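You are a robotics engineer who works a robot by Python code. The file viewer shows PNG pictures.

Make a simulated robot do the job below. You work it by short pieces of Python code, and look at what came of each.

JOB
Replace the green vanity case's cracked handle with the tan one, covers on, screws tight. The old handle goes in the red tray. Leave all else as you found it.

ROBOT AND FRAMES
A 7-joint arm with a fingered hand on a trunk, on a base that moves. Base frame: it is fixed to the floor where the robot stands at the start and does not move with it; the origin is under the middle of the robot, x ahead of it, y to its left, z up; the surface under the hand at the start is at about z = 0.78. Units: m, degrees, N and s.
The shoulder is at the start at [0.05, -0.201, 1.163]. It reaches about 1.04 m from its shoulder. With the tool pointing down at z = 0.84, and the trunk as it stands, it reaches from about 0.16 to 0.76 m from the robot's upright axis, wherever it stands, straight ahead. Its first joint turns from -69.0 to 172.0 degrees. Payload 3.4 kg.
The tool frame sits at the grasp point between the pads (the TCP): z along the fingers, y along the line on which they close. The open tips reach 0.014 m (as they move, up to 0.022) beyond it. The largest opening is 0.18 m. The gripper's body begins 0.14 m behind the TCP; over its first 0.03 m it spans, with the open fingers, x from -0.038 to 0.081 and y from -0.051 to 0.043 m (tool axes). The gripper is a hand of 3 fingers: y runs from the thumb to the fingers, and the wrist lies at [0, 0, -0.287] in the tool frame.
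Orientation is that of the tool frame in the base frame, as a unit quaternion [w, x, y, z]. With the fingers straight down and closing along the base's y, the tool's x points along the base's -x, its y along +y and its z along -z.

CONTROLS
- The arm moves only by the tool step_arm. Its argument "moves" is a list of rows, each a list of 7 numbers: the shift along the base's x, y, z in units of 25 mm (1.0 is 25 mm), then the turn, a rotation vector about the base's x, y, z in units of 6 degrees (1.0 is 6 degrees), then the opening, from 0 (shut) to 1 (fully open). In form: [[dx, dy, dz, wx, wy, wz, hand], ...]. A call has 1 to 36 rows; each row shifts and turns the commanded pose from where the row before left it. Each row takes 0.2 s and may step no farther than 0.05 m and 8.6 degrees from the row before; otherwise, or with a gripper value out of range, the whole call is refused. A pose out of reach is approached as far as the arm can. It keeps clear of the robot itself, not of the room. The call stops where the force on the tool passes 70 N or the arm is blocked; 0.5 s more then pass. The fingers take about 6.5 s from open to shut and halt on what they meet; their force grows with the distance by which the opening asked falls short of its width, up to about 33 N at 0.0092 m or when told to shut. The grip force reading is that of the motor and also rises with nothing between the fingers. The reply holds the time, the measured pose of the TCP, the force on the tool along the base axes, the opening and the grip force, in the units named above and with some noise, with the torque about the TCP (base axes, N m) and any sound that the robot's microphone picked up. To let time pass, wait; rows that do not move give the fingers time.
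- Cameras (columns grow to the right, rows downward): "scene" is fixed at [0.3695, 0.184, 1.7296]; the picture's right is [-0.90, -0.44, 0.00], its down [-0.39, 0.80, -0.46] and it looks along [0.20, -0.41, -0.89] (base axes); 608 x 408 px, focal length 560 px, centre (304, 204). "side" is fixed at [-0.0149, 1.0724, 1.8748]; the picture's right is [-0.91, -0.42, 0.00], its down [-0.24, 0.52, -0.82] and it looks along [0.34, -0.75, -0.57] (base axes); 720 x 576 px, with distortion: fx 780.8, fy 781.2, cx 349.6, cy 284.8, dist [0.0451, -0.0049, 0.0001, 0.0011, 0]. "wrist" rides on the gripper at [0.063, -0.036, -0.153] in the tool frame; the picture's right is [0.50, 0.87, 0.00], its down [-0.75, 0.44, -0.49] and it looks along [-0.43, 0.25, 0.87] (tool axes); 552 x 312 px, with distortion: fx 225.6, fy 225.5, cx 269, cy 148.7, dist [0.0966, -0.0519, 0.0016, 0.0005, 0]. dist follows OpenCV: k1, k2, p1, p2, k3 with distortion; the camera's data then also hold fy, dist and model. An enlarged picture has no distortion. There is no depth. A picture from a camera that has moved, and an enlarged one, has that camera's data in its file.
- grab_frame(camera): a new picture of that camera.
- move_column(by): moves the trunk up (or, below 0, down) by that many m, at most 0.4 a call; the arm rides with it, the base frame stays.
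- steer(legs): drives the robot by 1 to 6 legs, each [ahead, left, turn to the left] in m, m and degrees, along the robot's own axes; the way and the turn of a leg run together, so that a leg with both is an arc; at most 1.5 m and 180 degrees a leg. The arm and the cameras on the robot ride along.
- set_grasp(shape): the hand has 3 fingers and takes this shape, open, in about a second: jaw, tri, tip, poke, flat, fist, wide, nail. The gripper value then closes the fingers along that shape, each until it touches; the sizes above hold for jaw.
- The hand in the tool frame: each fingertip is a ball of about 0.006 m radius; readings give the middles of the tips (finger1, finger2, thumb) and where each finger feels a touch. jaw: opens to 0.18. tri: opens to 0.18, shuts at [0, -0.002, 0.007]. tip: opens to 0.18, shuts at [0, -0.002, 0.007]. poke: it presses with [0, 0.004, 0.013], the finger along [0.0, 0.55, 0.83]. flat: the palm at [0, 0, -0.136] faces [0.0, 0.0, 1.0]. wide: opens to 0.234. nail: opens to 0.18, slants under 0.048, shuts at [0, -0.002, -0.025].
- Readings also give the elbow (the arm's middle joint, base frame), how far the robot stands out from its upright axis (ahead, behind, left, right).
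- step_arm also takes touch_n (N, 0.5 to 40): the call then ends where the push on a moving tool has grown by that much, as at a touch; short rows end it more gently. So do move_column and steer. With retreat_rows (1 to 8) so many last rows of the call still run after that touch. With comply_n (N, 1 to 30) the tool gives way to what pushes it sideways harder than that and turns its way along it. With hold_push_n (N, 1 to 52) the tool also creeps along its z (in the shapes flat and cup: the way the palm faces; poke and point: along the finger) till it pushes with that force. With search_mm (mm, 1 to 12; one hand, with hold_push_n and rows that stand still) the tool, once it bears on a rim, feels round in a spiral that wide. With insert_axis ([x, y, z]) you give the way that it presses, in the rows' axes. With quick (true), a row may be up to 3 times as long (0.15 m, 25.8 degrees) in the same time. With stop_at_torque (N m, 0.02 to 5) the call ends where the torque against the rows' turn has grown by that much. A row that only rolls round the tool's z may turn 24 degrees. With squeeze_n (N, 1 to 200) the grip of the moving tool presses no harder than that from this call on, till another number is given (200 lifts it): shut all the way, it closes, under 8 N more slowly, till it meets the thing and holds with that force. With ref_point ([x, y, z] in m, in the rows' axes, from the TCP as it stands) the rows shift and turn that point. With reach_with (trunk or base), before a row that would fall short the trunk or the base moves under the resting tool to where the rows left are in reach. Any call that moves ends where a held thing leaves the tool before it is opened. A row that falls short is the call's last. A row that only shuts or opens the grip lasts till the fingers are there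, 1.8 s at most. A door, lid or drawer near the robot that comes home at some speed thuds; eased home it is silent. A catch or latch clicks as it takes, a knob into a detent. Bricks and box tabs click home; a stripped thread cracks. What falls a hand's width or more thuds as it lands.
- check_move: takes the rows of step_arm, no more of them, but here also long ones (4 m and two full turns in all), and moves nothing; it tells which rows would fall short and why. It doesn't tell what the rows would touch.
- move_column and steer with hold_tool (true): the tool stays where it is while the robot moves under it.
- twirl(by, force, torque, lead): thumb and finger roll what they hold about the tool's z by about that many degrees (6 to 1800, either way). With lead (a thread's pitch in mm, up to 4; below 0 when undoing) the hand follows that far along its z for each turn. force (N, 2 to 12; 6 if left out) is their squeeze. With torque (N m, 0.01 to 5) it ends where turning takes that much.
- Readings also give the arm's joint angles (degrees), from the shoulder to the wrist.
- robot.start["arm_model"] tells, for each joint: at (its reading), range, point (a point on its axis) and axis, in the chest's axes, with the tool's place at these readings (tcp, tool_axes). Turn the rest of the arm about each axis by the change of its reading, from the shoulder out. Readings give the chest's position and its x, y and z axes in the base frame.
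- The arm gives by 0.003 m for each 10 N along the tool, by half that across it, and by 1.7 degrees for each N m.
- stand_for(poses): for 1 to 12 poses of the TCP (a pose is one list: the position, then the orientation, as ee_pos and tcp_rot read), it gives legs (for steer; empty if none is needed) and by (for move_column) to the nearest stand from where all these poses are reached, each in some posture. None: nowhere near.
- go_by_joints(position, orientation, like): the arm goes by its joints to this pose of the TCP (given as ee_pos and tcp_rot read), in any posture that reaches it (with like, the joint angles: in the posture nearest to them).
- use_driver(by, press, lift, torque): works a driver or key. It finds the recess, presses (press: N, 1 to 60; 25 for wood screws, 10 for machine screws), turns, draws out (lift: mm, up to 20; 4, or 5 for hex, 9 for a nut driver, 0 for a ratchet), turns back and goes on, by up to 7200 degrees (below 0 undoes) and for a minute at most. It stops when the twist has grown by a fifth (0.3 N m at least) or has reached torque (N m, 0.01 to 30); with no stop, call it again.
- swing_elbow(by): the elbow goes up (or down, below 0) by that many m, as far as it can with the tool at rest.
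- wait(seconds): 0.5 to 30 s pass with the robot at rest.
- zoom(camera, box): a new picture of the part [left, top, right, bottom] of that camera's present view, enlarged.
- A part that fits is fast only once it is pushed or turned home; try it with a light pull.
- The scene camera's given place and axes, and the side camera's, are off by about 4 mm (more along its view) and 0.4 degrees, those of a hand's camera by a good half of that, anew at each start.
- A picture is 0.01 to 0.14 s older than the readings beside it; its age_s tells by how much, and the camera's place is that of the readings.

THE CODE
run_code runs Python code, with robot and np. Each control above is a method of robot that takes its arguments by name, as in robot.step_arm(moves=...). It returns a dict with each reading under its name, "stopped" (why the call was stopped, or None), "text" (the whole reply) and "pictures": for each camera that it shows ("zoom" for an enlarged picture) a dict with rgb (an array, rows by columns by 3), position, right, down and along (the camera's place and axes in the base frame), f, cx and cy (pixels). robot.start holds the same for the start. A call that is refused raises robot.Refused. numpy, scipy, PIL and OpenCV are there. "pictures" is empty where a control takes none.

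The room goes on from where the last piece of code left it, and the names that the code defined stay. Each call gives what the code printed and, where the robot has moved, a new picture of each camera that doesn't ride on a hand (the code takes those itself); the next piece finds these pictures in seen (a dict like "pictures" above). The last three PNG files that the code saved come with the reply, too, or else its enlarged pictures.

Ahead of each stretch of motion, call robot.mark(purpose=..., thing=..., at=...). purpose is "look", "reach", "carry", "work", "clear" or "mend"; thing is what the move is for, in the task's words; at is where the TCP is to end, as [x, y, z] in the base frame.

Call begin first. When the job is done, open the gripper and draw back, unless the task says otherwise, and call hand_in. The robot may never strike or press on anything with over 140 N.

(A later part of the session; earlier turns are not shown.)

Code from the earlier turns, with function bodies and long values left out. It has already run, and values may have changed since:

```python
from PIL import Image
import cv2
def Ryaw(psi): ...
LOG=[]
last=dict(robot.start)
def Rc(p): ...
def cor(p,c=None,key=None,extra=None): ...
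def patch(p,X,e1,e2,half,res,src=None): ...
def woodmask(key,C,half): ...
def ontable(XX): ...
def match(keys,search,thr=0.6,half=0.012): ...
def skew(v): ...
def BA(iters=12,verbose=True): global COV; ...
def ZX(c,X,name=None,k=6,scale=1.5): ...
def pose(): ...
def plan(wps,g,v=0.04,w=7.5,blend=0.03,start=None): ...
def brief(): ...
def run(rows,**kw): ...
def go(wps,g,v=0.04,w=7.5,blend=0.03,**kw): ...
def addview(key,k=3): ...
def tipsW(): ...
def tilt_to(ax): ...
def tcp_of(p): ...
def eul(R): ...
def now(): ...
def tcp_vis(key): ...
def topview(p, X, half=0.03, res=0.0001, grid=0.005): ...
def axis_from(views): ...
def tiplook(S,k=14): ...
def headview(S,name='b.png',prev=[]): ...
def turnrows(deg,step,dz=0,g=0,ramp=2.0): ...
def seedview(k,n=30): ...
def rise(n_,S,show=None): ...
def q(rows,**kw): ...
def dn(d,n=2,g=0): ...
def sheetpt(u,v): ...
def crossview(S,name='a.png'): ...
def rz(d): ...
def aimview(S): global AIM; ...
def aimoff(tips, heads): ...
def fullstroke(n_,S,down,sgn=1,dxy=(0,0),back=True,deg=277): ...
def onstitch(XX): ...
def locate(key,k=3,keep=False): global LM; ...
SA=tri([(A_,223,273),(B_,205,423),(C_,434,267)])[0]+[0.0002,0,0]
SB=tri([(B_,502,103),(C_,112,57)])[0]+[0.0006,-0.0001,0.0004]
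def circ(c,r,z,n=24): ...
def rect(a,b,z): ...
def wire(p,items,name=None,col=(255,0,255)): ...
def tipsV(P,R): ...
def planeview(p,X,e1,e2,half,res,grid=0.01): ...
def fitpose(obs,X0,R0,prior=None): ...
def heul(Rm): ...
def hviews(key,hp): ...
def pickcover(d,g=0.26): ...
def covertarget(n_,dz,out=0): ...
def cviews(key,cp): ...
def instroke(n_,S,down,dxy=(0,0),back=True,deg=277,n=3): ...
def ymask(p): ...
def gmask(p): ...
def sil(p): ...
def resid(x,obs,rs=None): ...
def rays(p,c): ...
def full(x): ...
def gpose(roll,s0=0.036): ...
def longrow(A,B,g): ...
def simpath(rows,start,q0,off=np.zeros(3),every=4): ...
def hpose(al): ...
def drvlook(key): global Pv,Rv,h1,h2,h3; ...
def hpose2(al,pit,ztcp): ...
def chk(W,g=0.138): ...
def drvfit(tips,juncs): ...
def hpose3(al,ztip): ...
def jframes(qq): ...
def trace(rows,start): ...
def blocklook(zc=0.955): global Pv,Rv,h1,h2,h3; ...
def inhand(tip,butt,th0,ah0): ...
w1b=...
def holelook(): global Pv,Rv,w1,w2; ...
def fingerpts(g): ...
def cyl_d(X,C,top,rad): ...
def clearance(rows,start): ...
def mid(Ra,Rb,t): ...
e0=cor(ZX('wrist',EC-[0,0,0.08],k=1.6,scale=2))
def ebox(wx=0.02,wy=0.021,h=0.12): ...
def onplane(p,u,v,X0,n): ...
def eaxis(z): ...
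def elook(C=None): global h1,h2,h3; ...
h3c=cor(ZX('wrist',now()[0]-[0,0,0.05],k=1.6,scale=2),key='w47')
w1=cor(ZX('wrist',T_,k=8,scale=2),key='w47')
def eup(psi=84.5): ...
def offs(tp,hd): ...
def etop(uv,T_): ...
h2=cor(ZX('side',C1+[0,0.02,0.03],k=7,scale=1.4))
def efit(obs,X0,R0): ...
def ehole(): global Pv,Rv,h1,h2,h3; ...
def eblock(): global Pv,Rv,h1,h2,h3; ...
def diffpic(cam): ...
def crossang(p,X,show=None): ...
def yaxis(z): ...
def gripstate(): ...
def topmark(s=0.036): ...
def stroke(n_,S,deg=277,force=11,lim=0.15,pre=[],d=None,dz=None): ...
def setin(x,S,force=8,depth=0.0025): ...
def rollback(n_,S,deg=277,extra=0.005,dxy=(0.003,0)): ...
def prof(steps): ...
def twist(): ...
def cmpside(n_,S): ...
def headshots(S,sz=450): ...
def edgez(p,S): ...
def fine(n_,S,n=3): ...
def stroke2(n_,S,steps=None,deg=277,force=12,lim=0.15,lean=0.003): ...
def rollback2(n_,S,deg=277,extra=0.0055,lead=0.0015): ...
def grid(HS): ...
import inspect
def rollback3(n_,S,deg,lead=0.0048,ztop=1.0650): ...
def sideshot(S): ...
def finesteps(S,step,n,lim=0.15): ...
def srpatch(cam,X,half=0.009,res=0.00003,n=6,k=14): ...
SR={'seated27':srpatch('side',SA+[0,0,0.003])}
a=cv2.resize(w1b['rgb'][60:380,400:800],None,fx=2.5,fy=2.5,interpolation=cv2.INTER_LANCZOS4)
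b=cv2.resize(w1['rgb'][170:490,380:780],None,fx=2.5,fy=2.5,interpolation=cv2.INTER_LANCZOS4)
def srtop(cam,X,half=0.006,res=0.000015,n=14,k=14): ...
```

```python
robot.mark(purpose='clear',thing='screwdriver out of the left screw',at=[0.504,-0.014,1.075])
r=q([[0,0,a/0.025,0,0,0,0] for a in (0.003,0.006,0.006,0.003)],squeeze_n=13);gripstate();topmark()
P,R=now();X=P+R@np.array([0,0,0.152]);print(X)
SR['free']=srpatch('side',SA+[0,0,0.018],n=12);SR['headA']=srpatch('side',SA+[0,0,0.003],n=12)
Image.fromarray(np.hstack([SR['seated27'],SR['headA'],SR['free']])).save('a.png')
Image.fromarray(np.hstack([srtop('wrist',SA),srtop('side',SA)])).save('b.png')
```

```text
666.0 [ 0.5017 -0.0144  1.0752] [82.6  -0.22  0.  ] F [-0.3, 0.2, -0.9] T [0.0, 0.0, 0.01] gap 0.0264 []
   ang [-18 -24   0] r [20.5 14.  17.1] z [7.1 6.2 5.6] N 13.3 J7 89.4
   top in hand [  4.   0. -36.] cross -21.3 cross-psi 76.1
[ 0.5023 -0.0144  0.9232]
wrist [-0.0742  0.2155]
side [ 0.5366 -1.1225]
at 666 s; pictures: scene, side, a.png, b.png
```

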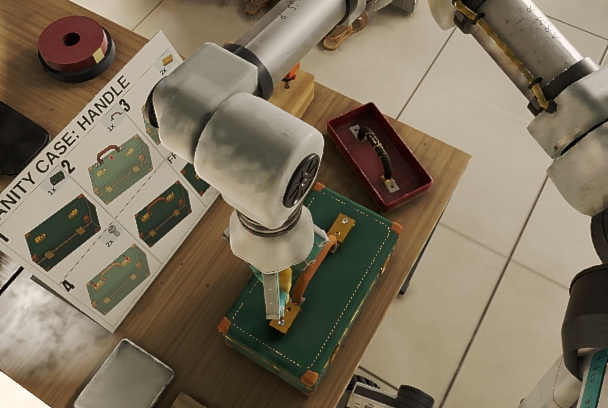

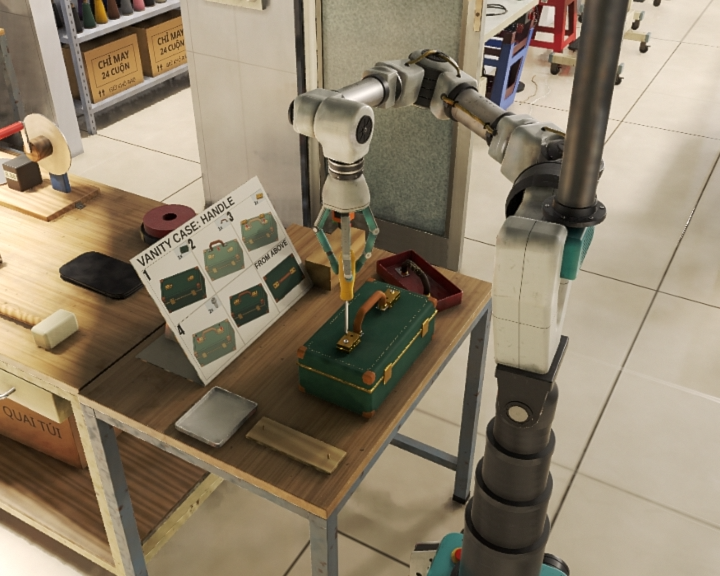

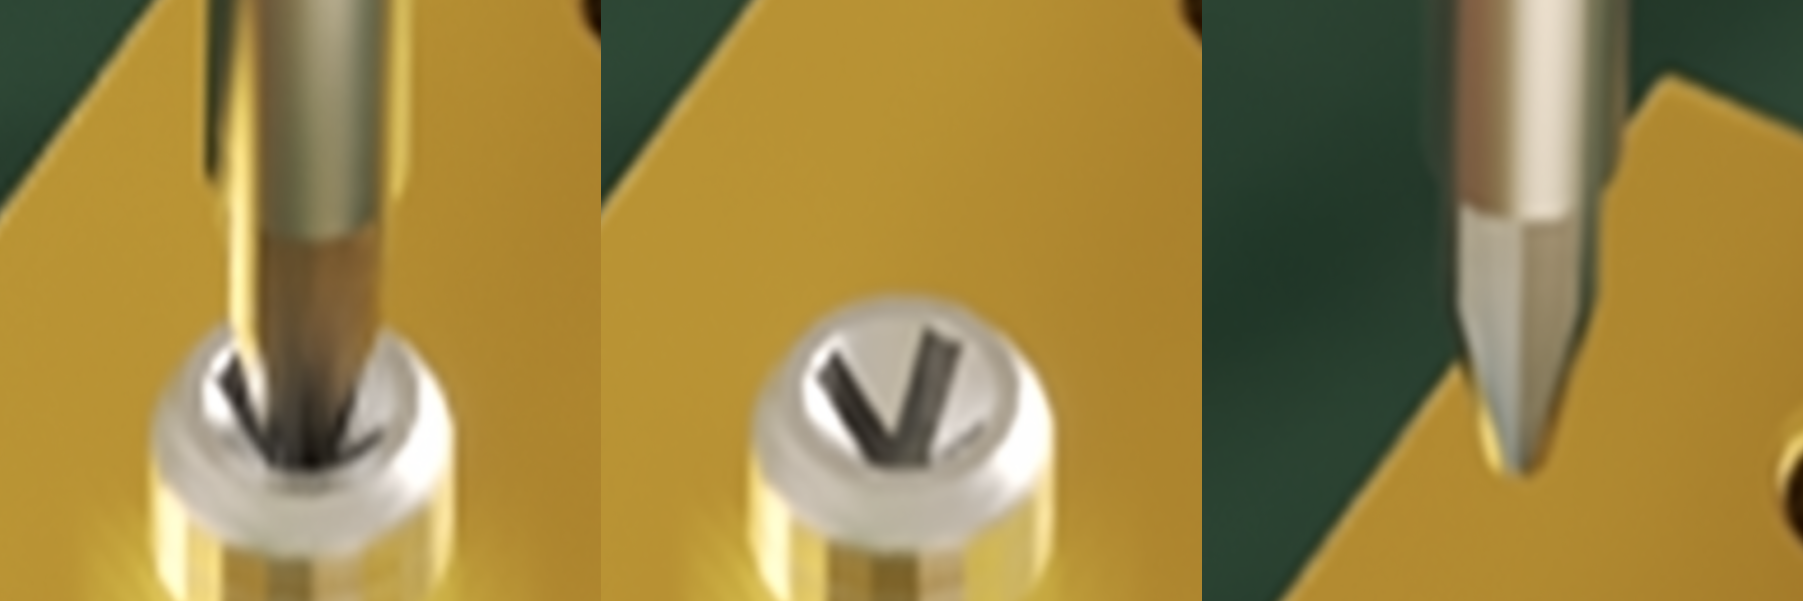

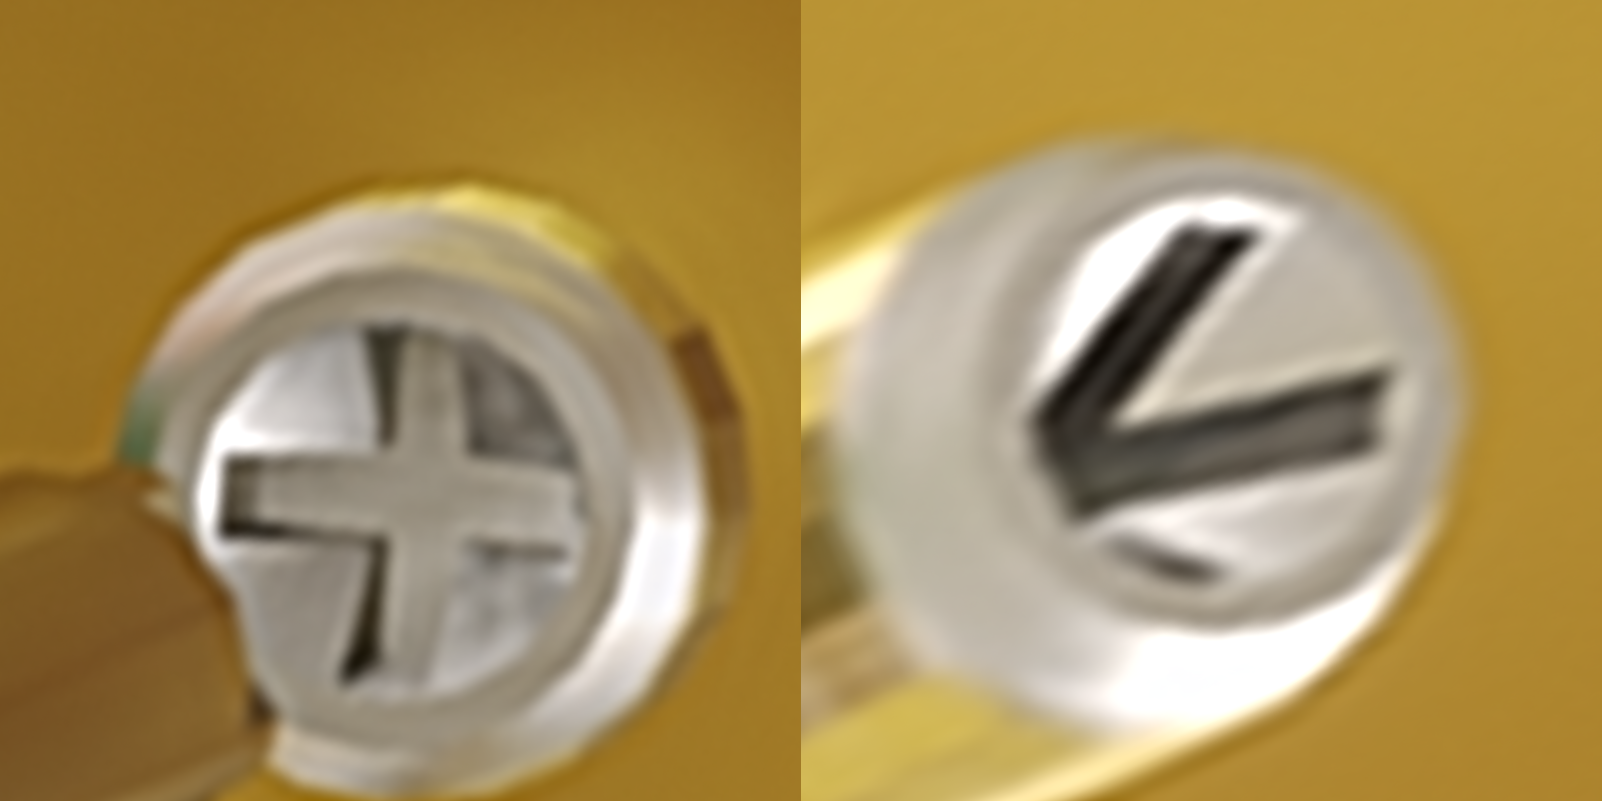

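```python
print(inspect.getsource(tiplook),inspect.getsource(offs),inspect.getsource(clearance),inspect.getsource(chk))
X=np.array([0.502,-0.0105,0.9245]);aimview(X)
```

```text
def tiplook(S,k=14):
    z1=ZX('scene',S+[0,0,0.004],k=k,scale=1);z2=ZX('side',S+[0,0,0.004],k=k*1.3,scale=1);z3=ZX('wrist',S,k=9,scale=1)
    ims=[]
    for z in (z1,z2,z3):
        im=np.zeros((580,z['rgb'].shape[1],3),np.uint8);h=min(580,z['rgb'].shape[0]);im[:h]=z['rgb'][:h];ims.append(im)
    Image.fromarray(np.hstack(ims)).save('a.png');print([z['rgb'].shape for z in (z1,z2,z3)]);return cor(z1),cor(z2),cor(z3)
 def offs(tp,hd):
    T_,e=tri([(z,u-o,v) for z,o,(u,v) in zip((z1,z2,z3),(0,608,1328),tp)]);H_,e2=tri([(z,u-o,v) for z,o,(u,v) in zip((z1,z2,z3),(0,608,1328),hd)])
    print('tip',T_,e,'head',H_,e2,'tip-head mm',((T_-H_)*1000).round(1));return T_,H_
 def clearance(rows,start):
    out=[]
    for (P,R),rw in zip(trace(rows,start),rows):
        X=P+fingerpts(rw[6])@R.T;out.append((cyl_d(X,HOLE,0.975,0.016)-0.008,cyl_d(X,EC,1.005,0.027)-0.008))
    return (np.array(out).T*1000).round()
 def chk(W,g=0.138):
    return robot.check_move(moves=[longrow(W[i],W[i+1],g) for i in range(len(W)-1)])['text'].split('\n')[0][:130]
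at 666 s; pictures: a.png
```

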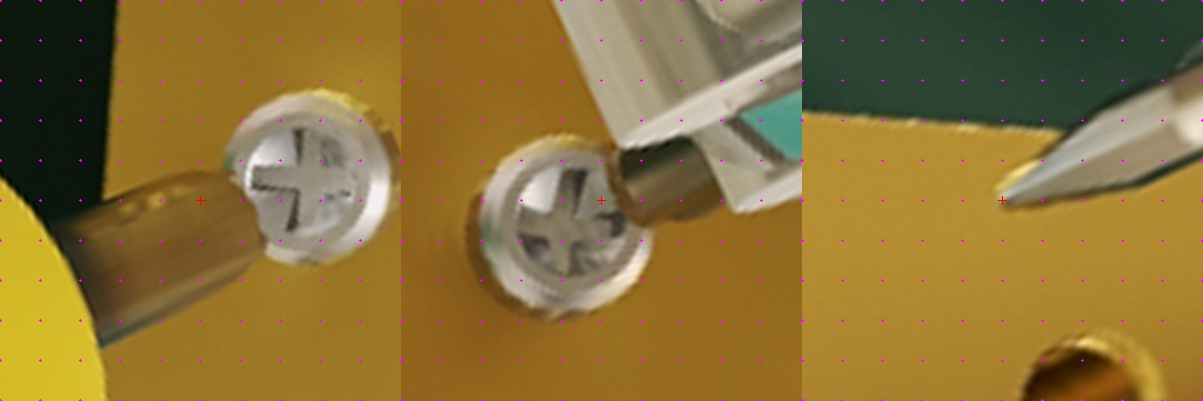

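```python
P,R=now();yt=R.T@(np.array([0.502,-0.0107,0.9245])-P);print(yt)
Rb=Ryaw(160);Pb=SB+[0,0,0.004]-Rb@yt;print(Pb)
robot.mark(purpose='carry',thing='screwdriver to the right screw for its last tightening',at=[float(v) for v in Pb])
rows=plan([([P[0],P[1],1.122],Ryaw(95)),([Pb[0],Pb[1],1.122],Ryaw(150)),(Pb,Rb)],0,v=0.028,w=7.5,blend=0.025,start=(P,R))
tr=trace(rows,(P,R));print(len(rows));print(np.array([p+r_@yt for p,r_ in tr]).round(3))
print(robot.check_move(moves=rows)['text'][:200])
```

```text
[-0.0036  0.0008  0.1507]
[ 0.4898 -0.2082  1.0646]
13
[[ 0.502 -0.011  0.935]
 [ 0.501 -0.011  0.955]
 [ 0.5   -0.023  0.97 ]
 [ 0.498 -0.047  0.971]
 [ 0.496 -0.073  0.971]
 [ 0.494 -0.099  0.971]
 [ 0.492 -0.124  0.971]
 [ 0.49  -0.15   0.971]
 [ 0.488 -0.176  0.971]
 [ 0.487 -0.198  0.967]
 [ 0.486 -0.207  0.945]
 [ 0.486 -0.208  0.924]
 [ 0.486 -0.208  0.914]]
every row is in reach
fingertips at the last pose, as now bent (base frame): [[0.508, -0.218, 1.058], [0.48, -0.215, 1.059], [0.497, -0.191, 1.059]]
at 666 s; pictures: scene, side
```

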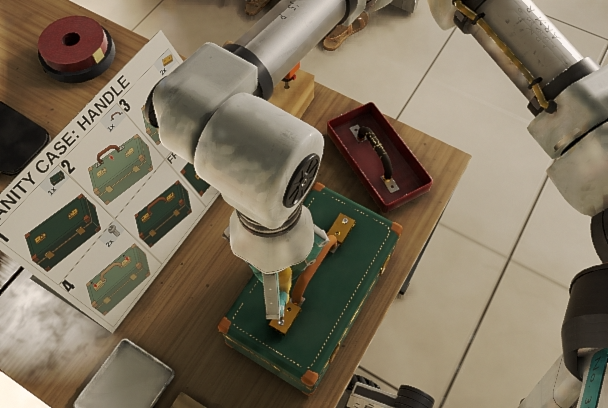

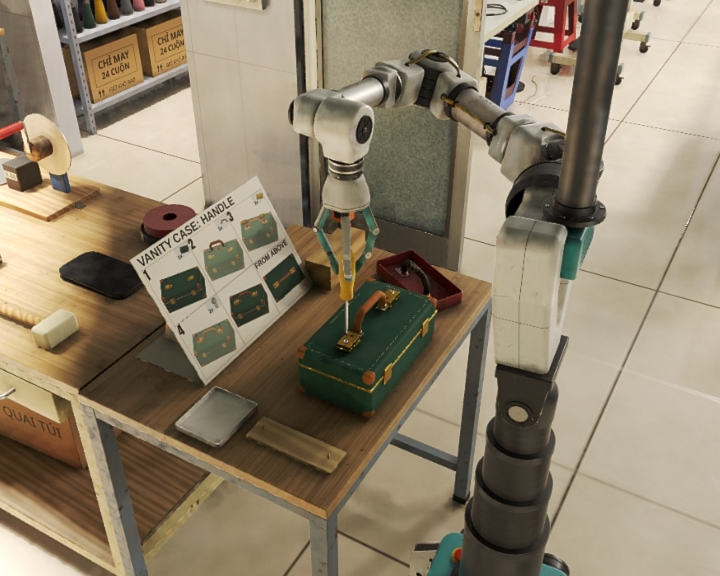

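```python
lr=np.array(rows[-1]);rows2=rows[:-1]+[list(lr*0.65),list(lr*0.35)]
r=q(rows2);gripstate();topmark();aimview(SB)
```

```text
669.7 [ 0.4912 -0.2087  1.0653] [159.59  -0.2   -0.08] F [-0.4, -0.5, -0.8] T [0.0, -0.01, 0.03] gap 0.0261 []
   ang [-19 -27   0] r [20.5 14.4 17.1] z [6.9 4.7 5.6] N 13.3 J7 -12.8
   top in hand [  4.6   0.2 -36. ] cross -33.5 cross-psi 76.9
at 670 s; pictures: scene, side, a.png
```

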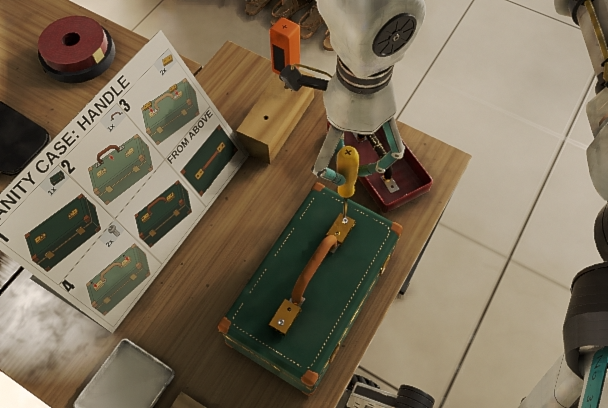

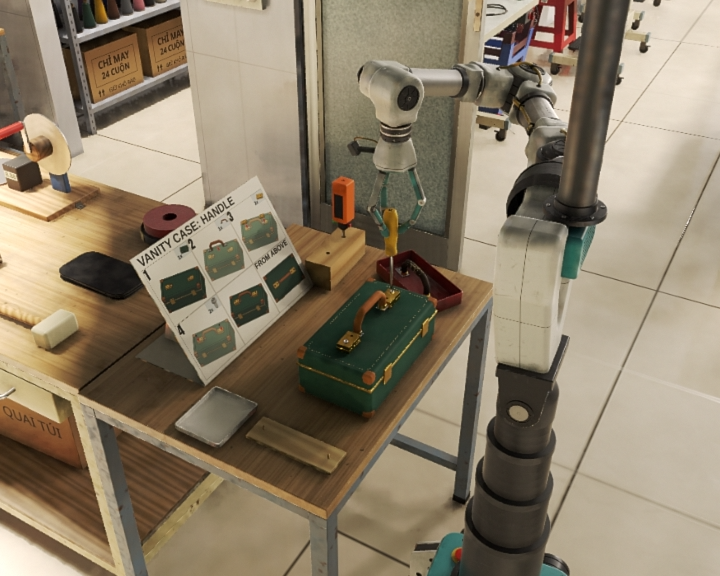

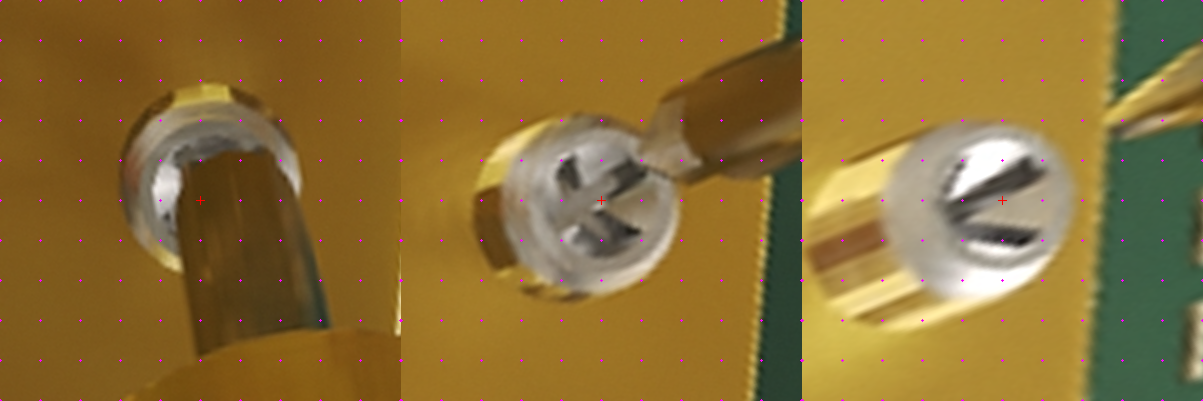

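```python
x=aimoff([(222,172),(645,158),(1112,126)],[(213,190),(600,202),(998,200)])
robot.mark(purpose='work',thing='right screw of the tan handle',at=[float(SB[0]),float(SB[1]),1.057])
rows=[[-x[0]/0.025,-x[1]/0.025,-0.001/0.025,0,0,0,0]]+dn(x[2]+0.0025+0.0012-0.001,3)+[[0]*7]*2
r=q(rows);gripstate();topmark()
Image.fromarray(headshots(SB)).save('a.png')
```

```text
tip-head mm [ 1.7 -0.4  4. ] res [-0.1 -0.1  0.1 -0.   0.1  0.1]
671.0 [ 0.4895 -0.206   1.0587] [159.56  -0.12  -0.07] F [-0.2, -0.2, 1.0] T [0.04, 0.01, -0.01] gap 0.0261 ['mean force: [0.22, 0.38, 0.25]']
   ang [-19 -27   0] r [20.5 14.4 17.1] z [6.9 4.7 5.6] N 13.1 J7 -12.7
   top in hand [  5.   0. -36.] cross -33.3 cross-psi 77.1
at 671 s; pictures: scene, side, a.png
```

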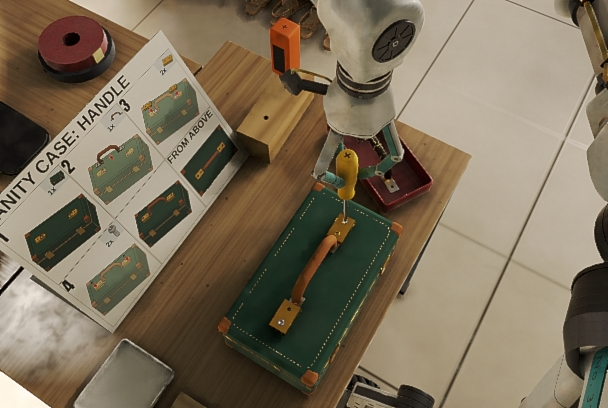

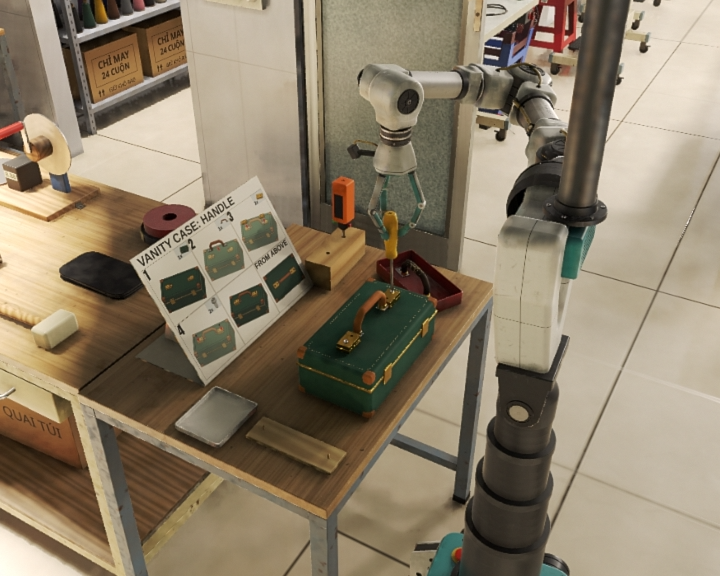

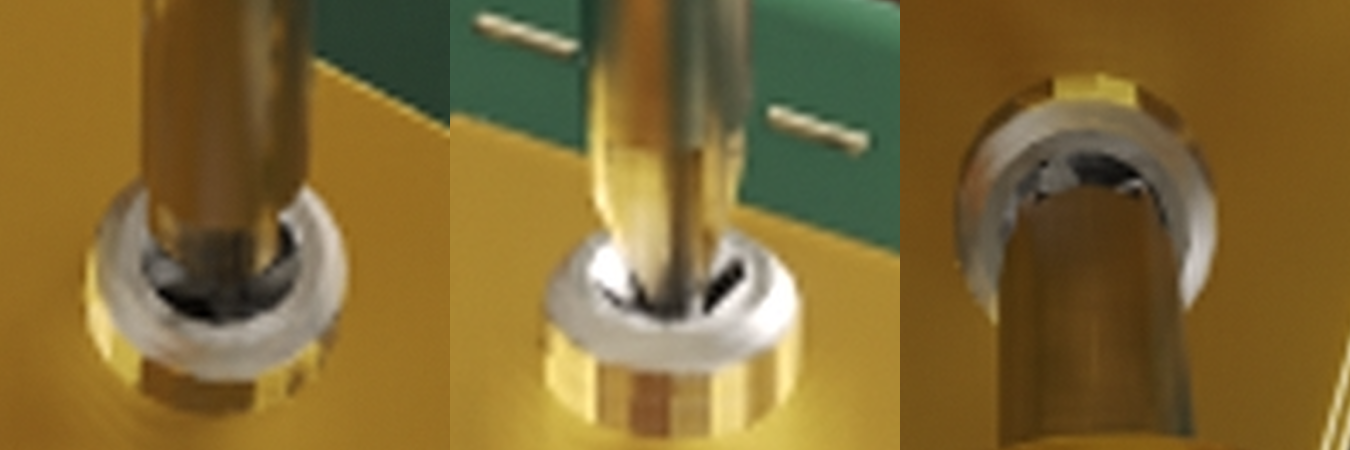

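```python
for i in [2,3,4,45,46,47,48,49,96,97,116,117,118,126,127,128,131,132,133,134]:
    l=LOG[i];f=np.array(l['fingertips']);print(i,l.get('shape'),l['finger_gap'],l['gripper_force'],'ang',(np.degrees(np.arctan2(f[:,1],f[:,0]))-[30,150,-90]).round().astype(int),'r',(np.hypot(f[:,0],f[:,1])*1000).round(1),(f[:,2]*1000).round(1))
print(last['touch'],last['fingertips'])
P,R=now()
za=ZX('wrist',P,k=3,scale=1.6);zb=ZX('side',P,k=8,scale=1);zc_=ZX('scene',P,k=5,scale=1)
```

```text
2 jaw 0.0595 0.0 ang [1 0 1] r [34.7 35.3 35.5] [6.9 6.7 7.6]
3 jaw 0.0407 0.0 ang [0 2 1] r [25.8 26.5 26.8] [7.4 6.8 6.4]
4 jaw 0.0239 33.3 ang [ 0 -4 -3] r [17.3 15.4 15.1] [7.8 6.6 5.3]
45 jaw 0.0256 33.2 ang [-2  0  1] r [16.1 16.  16. ] [5.6 6.5 5.7]
46 jaw 0.0253 33.5 ang [-2  0  1] r [16.1 16.  16. ] [5.6 6.5 5.7]
47 jaw 0.0464 0.1 ang [0 0 1] r [28.5 28.7 29.3] [7.  7.4 6.9]
48 jaw 0.0454 0.1 ang [0 1 1] r [29.2 29.4 29.3] [7.4 6.6 6.9]
49 jaw 0.0454 0.1 ang [0 1 1] r [29.2 29.4 29.3] [7.4 6.6 6.9]
96 jaw 0.0467 0.1 ang [ 0  1 -1] r [30.1 29.8 28.8] [7.3 6.6 6.5]
97 jaw 0.0416 0.0 ang [ 0 -2 -2] r [27.3 27.3 26. ] [7.1 7.5 6.5]
116 jaw 0.068 0.0 ang [ 0 -1 -1] r [40.1 40.1 39.3] [7.5 7.5 6.5]
117 jaw 0.0757 0.1 ang [ 0 -1  0] r [44.  43.8 44.1] [6.5 7.9 6.8]
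118 jaw 0.0587 0.0 ang [0 0 0] r [36.5 35.9 36.1] [7.3 8.4 7.4]
126 jaw 0.0542 0.0 ang [10  4  1] r [48.9 30.  29.3] [9.2 7.9 7.5]
127 jaw 0.094 0.1 ang [ 1  1 -1] r [53.3 51.9 53.2] [6.6 7.6 7.2]
128 jaw 0.0715 0.1 ang [ 0  0 -1] r [42.  41.4 42.8] [6.7 6.9 7.5]
131 jaw 0.0654 0.0 ang [2 1 0] r [38.5 38.2 37.5] [7.5 7.4 6.7]
132 jaw 0.0477 0.0 ang [ 0  1 -1] r [30.2 30.3 30. ] [7.  7.6 7.8]
133 jaw 0.0398 0.1 ang [-1 -2  1] r [26.2 25.2 26.1] [7.2 6.8 7.2]
134 jaw 0.0262 16.1 ang [ 1 -1  1] r [17.5 15.9 16.6] [6.9 6.8 6.8]
[[0.0166, 0.0037, 0.0076], [-0.0045, 0.0089, 0.0054], [0.0015, -0.0133, 0.006]] [[0.0201, 0.004, 0.0069], [-0.0079, 0.012, 0.0047], [0.0, -0.0171, 0.0056]]
at 671 s; pictures: 2948_zoom.png, 2949_zoom.png, 2950_zoom.png
```

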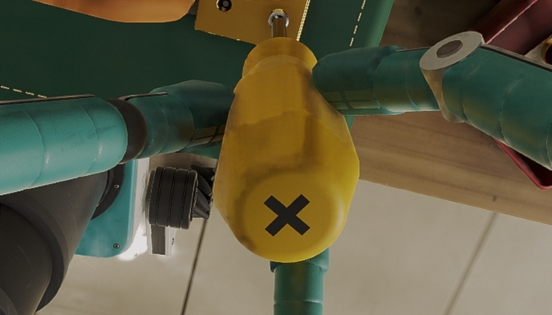

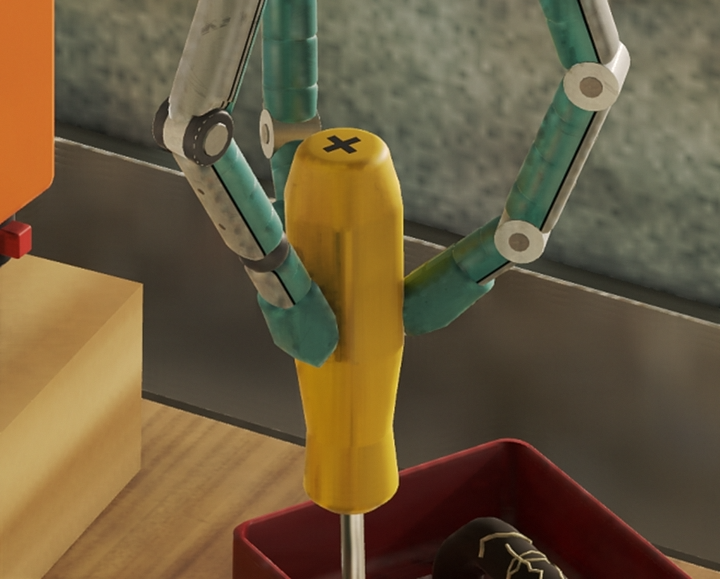

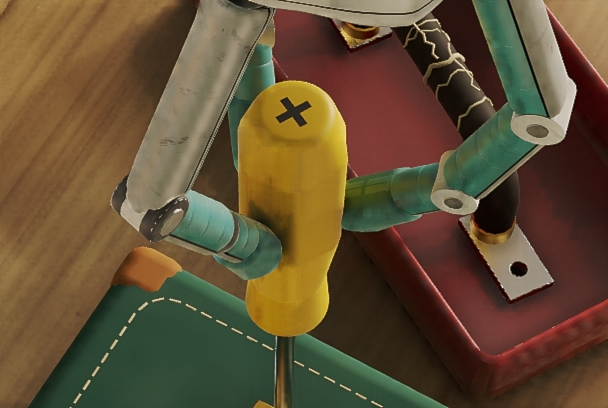

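```python
robot.mark(purpose='mend',thing='twisted grip on the screwdriver',at=[float(SB[0]),float(SB[1]),1.058])
r=q([[0,0,0,0,0,0,0.153]]);gripstate();topmark();print(last['touch'])
Image.fromarray(headshots(SB)).save('a.png')
```

```text
671.7 [ 0.4896 -0.2059  1.0585] [159.58  -0.12  -0.06] F [-0.1, 0.8, 1.5] T [0.03, -0.01, -0.02] gap 0.0288 ['mean force: [0.39, 0.21, 2.02]']
   ang [-17 -25  -1] r [23.9 15.3 19.4] z [7.1 6.6 5.6] N 0.0 J7 -12.7
   top in hand [  5.4   0.  -36. ] cross -34.9 cross-psi 75.5
[[0.0177, 0.0035, 0.0074], [-0.0046, 0.0089, 0.0058], [0.0012, -0.013, 0.0063]]
at 672 s; pictures: scene, side, a.png
```

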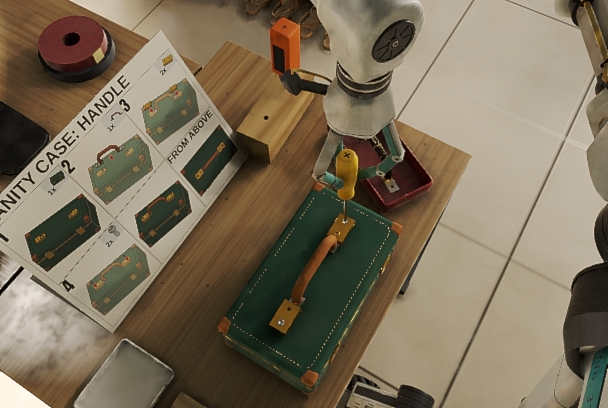

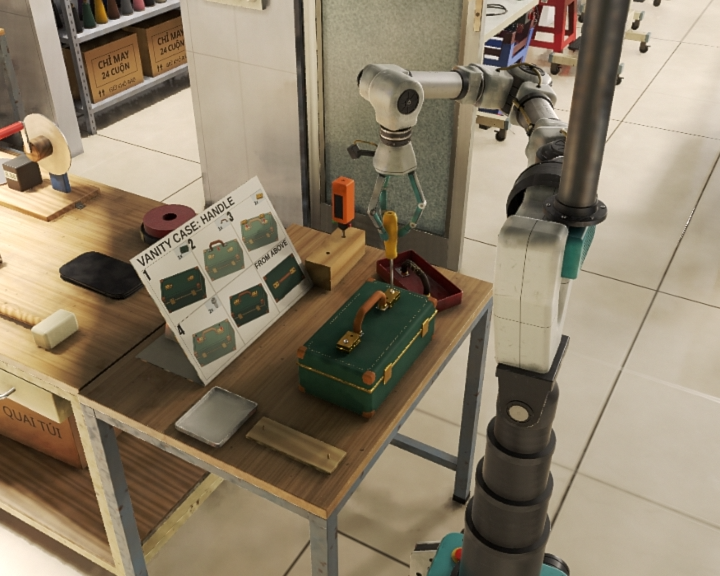

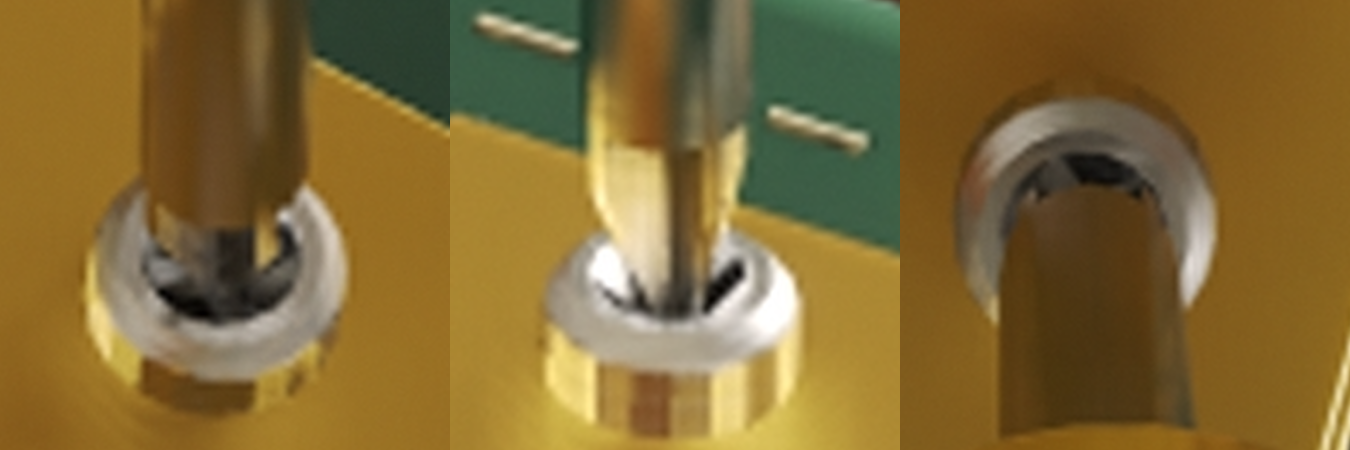

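```python
r=q([[0,0,0,0,0,0,0.170]]*2);gripstate();topmark();print(last['touch'])
f=np.array(last['fingertips']);print([round(float(np.linalg.norm(f[i]-f[j]))*1000,1) for i,j in ((0,1),(1,2),(2,0))])
Image.fromarray(headshots(SB)).save('a.png')
```

```text
672.5 [ 0.4906 -0.2074  1.0583] [159.53  -0.19  -0.18] F [0.6, -0.1, -0.5] T [-0.03, 0.01, -0.03] gap 0.0298 ['mean force: [-0.24, 0.17, 0.61]']
   ang [-15 -21  -1] r [23.1 16.1 19.4] z [7.  6.2 5.6] N 0.1 J7 -12.7
   top in hand [  4.3   0.1 -36. ] cross -36.1 cross-psi 74.4
[[0.0172, 0.0041, 0.0064], None, None]
[33.1, 33.3, 34.2]
at 672 s; pictures: scene, side, a.png
```

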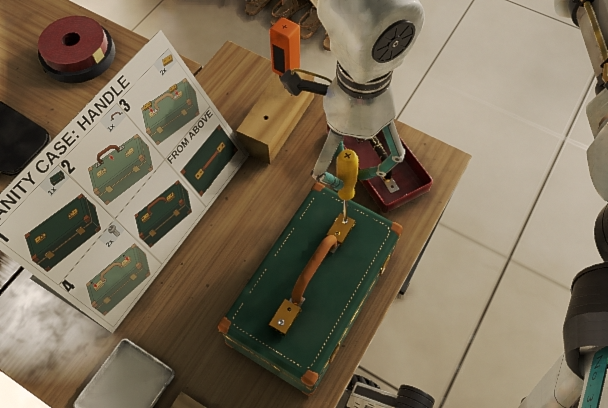

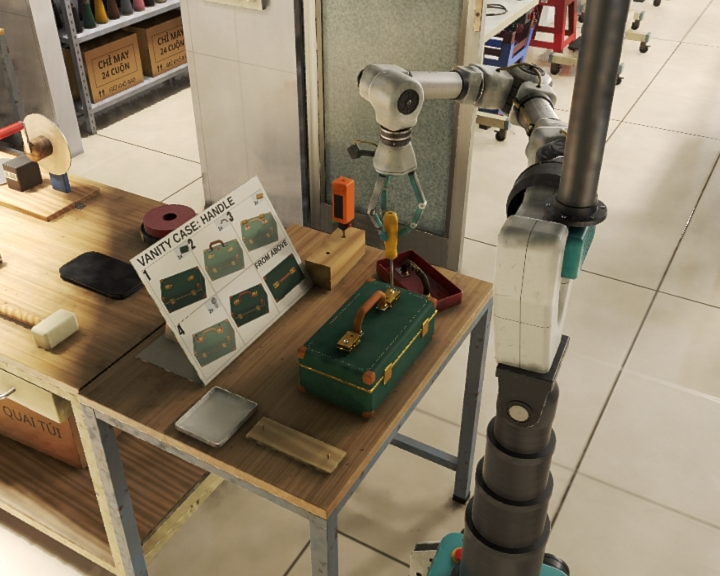

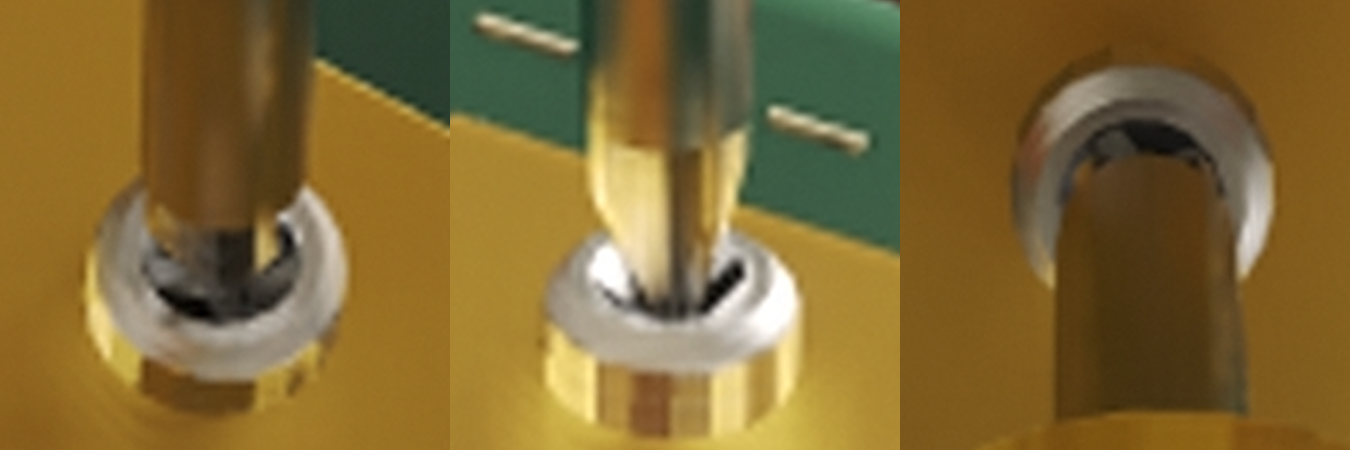

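```python
r=q([[0,0,0,0,0,0,0.170]]*8);gripstate();topmark();print(last['touch'])
f=np.array(last['fingertips']);print([round(float(np.linalg.norm(f[i]-f[j]))*1000,1) for i,j in ((0,1),(1,2),(2,0))])
Image.fromarray(headshots(SB)).save('a.png')
```

```text
674.3 [ 0.4907 -0.2074  1.0583] [159.52  -0.19  -0.19] F [-0.7, 0.1, 0.3] T [-0.02, 0.01, 0.0] gap 0.0312 ['mean force: [0.25, -0.06, -0.04]']
   ang [-15 -24   1] r [23.1 16.5 20. ] z [7.  5.5 5.6] N 0.1 J7 -12.7
   top in hand [  4.8   0.4 -36. ] cross -34.7 cross-psi 75.8
[[0.0175, 0.0043, 0.0071], [-0.0064, 0.0084, 0.0065], [0.0014, -0.013, 0.0047]]
[32.9, 34.8, 34.1]
at 674 s; pictures: scene, side, a.png
```

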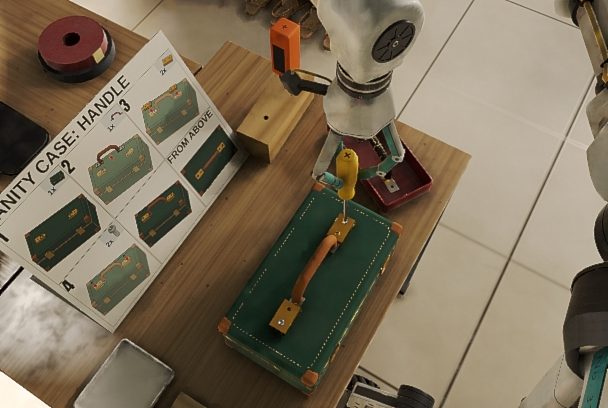

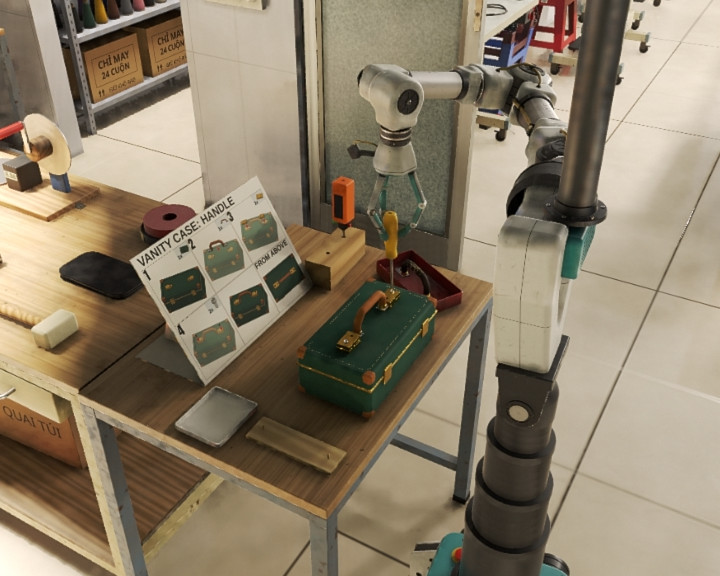

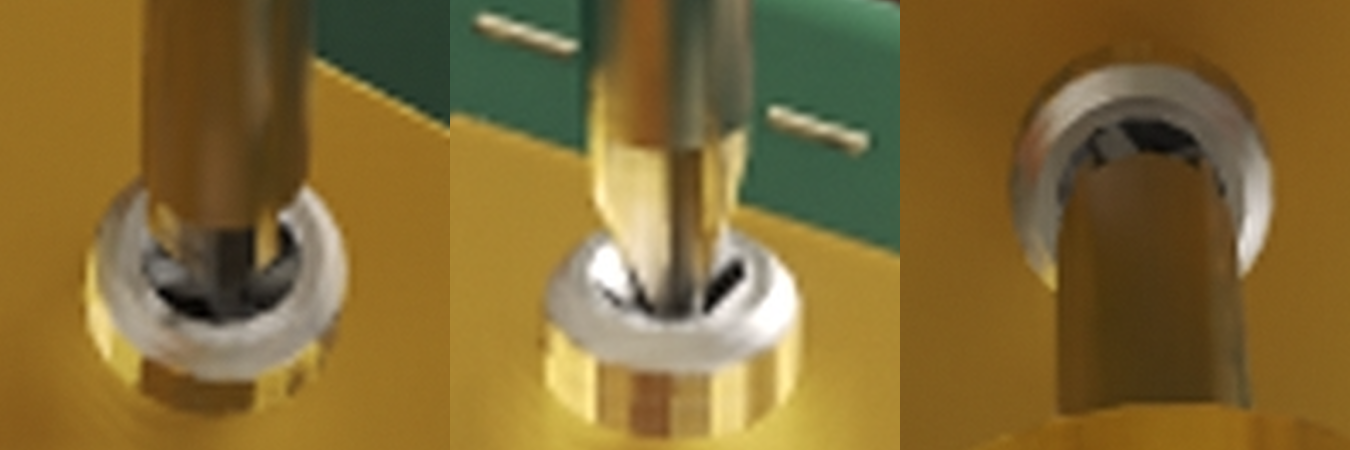

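```python
robot.mark(purpose='work',thing='right screw of the tan handle',at=[0.482,-0.206,1.056])
r=q([[0]*7],squeeze_n=18);gripstate()
if last['gripper_force']>14 and last['finger_gap']>0.023:
    r=q(dn(0.0035,3));gripstate();topmark()
Image.fromarray(headshots(SB)).save('a.png')
```

```text
675.4 [ 0.4907 -0.2074  1.0581] [159.53  -0.18  -0.18] F [-0.1, -0.2, 0.0] T [-0.01, -0.03, 0.01] gap 0.0273 ['mean force: [0.01, 0.11, 0.12]']
   ang [ 5 -4 -2] r [19.2 11.7 19.6] z [6.1 6.  6.2] N 18.4 J7 -12.7
676.4 [ 0.4905 -0.2062  1.0567] [159.99  -0.38  -0.08] F [0.9, -1.2, 7.1] T [-0.04, -0.02, -0.01] gap 0.0277 []
   ang [ 2 -4  0] r [19.7 11.7 20.5] z [6.1 6.  6.4] N 18.3 J7 -13.2
   top in hand [  4.1  -3.8 -36. ] cross -44.2 cross-psi 65.8
at 676 s; pictures: scene, side, a.png
```

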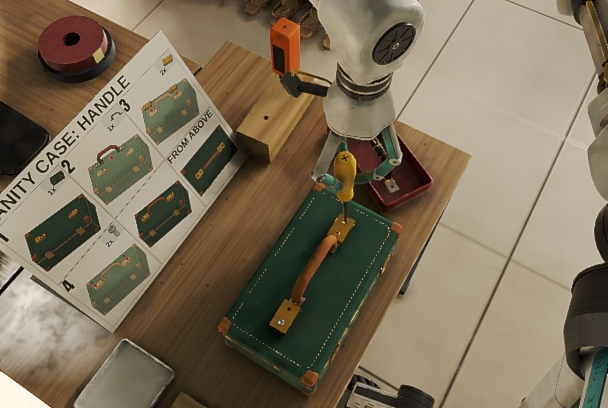

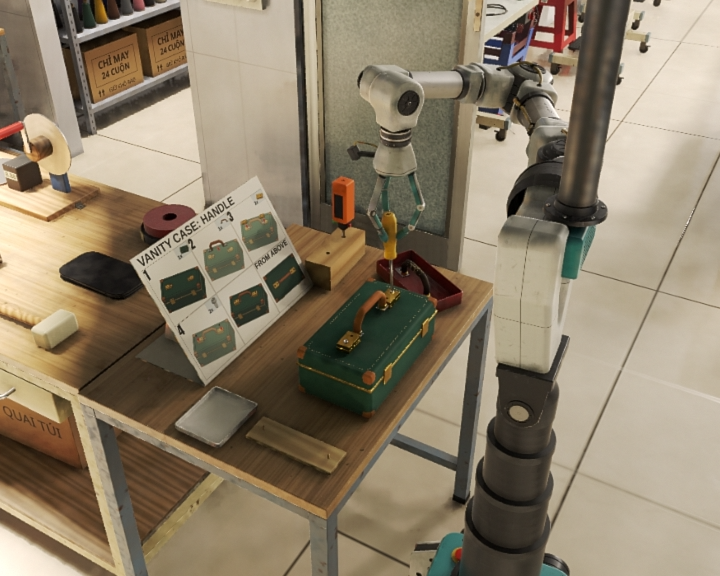

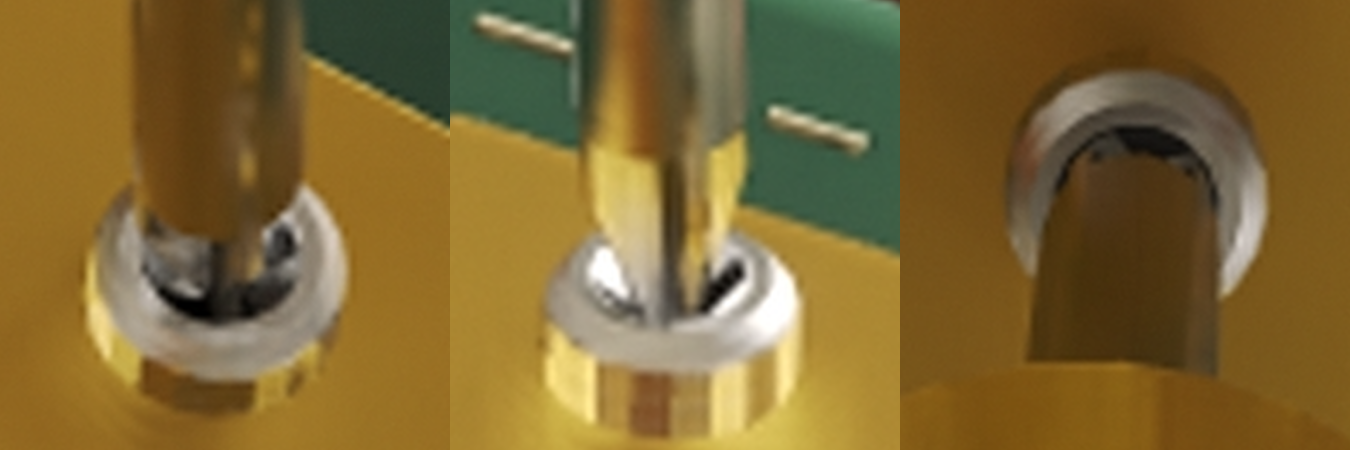

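```python
def tipsxy(): return np.array(last['fingertips'])[:,:2]*1000
f0=tipsxy();cB=[sideshot(SB)]
P,R=now();G=P+R@np.array([0.0043,-0.0036,0]);d=(SB-G)[:2];print(d)
r=q([[d[0]*a/0.025,d[1]*a/0.025,-0.004*a/0.025,0,0,0,0] for a in (0.2,0.3,0.3,0.2)]+[[0]*7]*2,squeeze_n=20);gripstate();topmark()
print(np.abs(tipsxy()-f0).max())
Image.fromarray(headshots(SB)).save('a.png')
```

```text
[-0.0097 -0.0035]
677.7 [ 0.4791 -0.2087  1.0564] [160.03  -0.67   0.08] F [-0.1, -0.5, 11.3] T [0.02, -0.12, -0.03] gap 0.028 ['mean force: [0.16, -0.27, 12.32]']
   ang [ 4 -3  0] r [19.8 12.1 19.7] z [5.4 6.4 5.8] N 20.5 J7 -13.3
   top in hand [  0.9  -0.4 -36. ] cross -44.0 cross-psi 66.0
0.8000000000000007
at 678 s; pictures: scene, side, a.png
```

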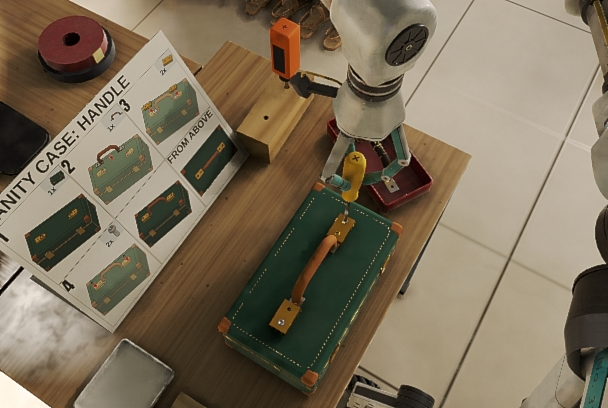

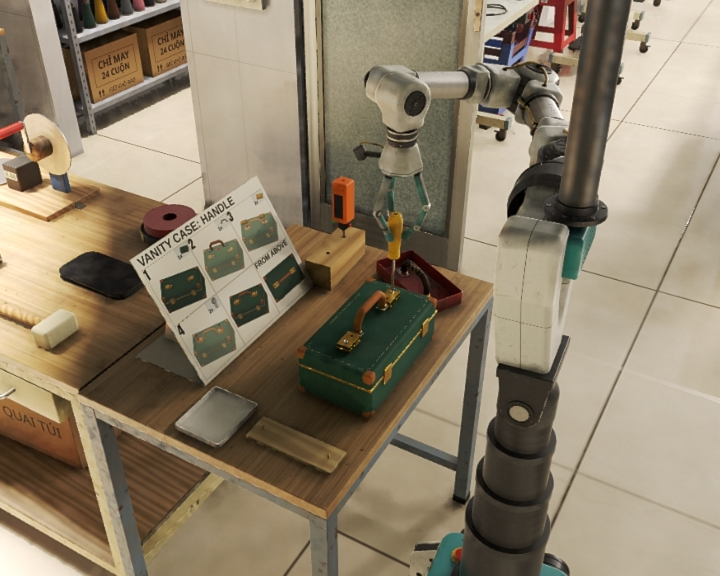

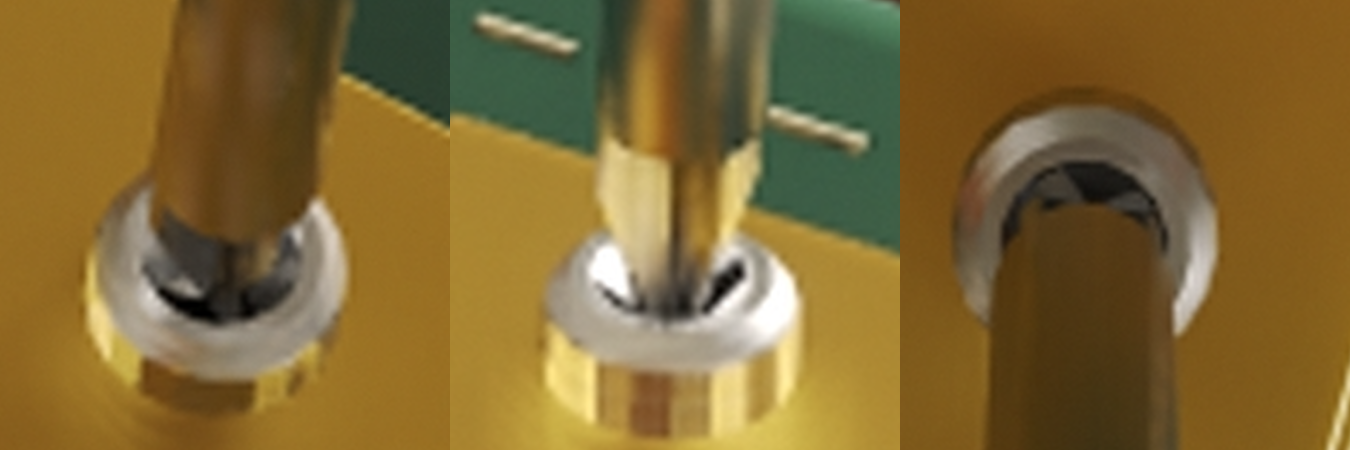

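```python
f0=tipsxy()
r=q([[0.005*a/0.025,0.0008*a/0.025,-0.0058*a/0.025,0,0,0,0] for a in (0.2,0.3,0.3,0.2)]+[[0]*7]*2,squeeze_n=22);gripstate();topmark()
print(np.abs(tipsxy()-f0).max());cB=[sideshot(SB)]
Image.fromarray(headshots(SB)).save('a.png')
```

```text
679.0 [ 0.4863 -0.2072  1.0547] [159.92  -0.77   0.02] F [-0.4, 0.0, 26.5] T [-0.01, -0.04, -0.03] gap 0.0296 ['mean force: [0.01, -0.01, 25.41]']
   ang [7 2 1] r [18.9 13.  17.9] z [6.1 5.3 5.1] N 22.0 J7 -13.7
   top in hand [  1.5  -0.7 -36. ] cross 43.4 cross-psi 63.5
1.8000000000000007
at 679 s; pictures: scene, side, a.png
```

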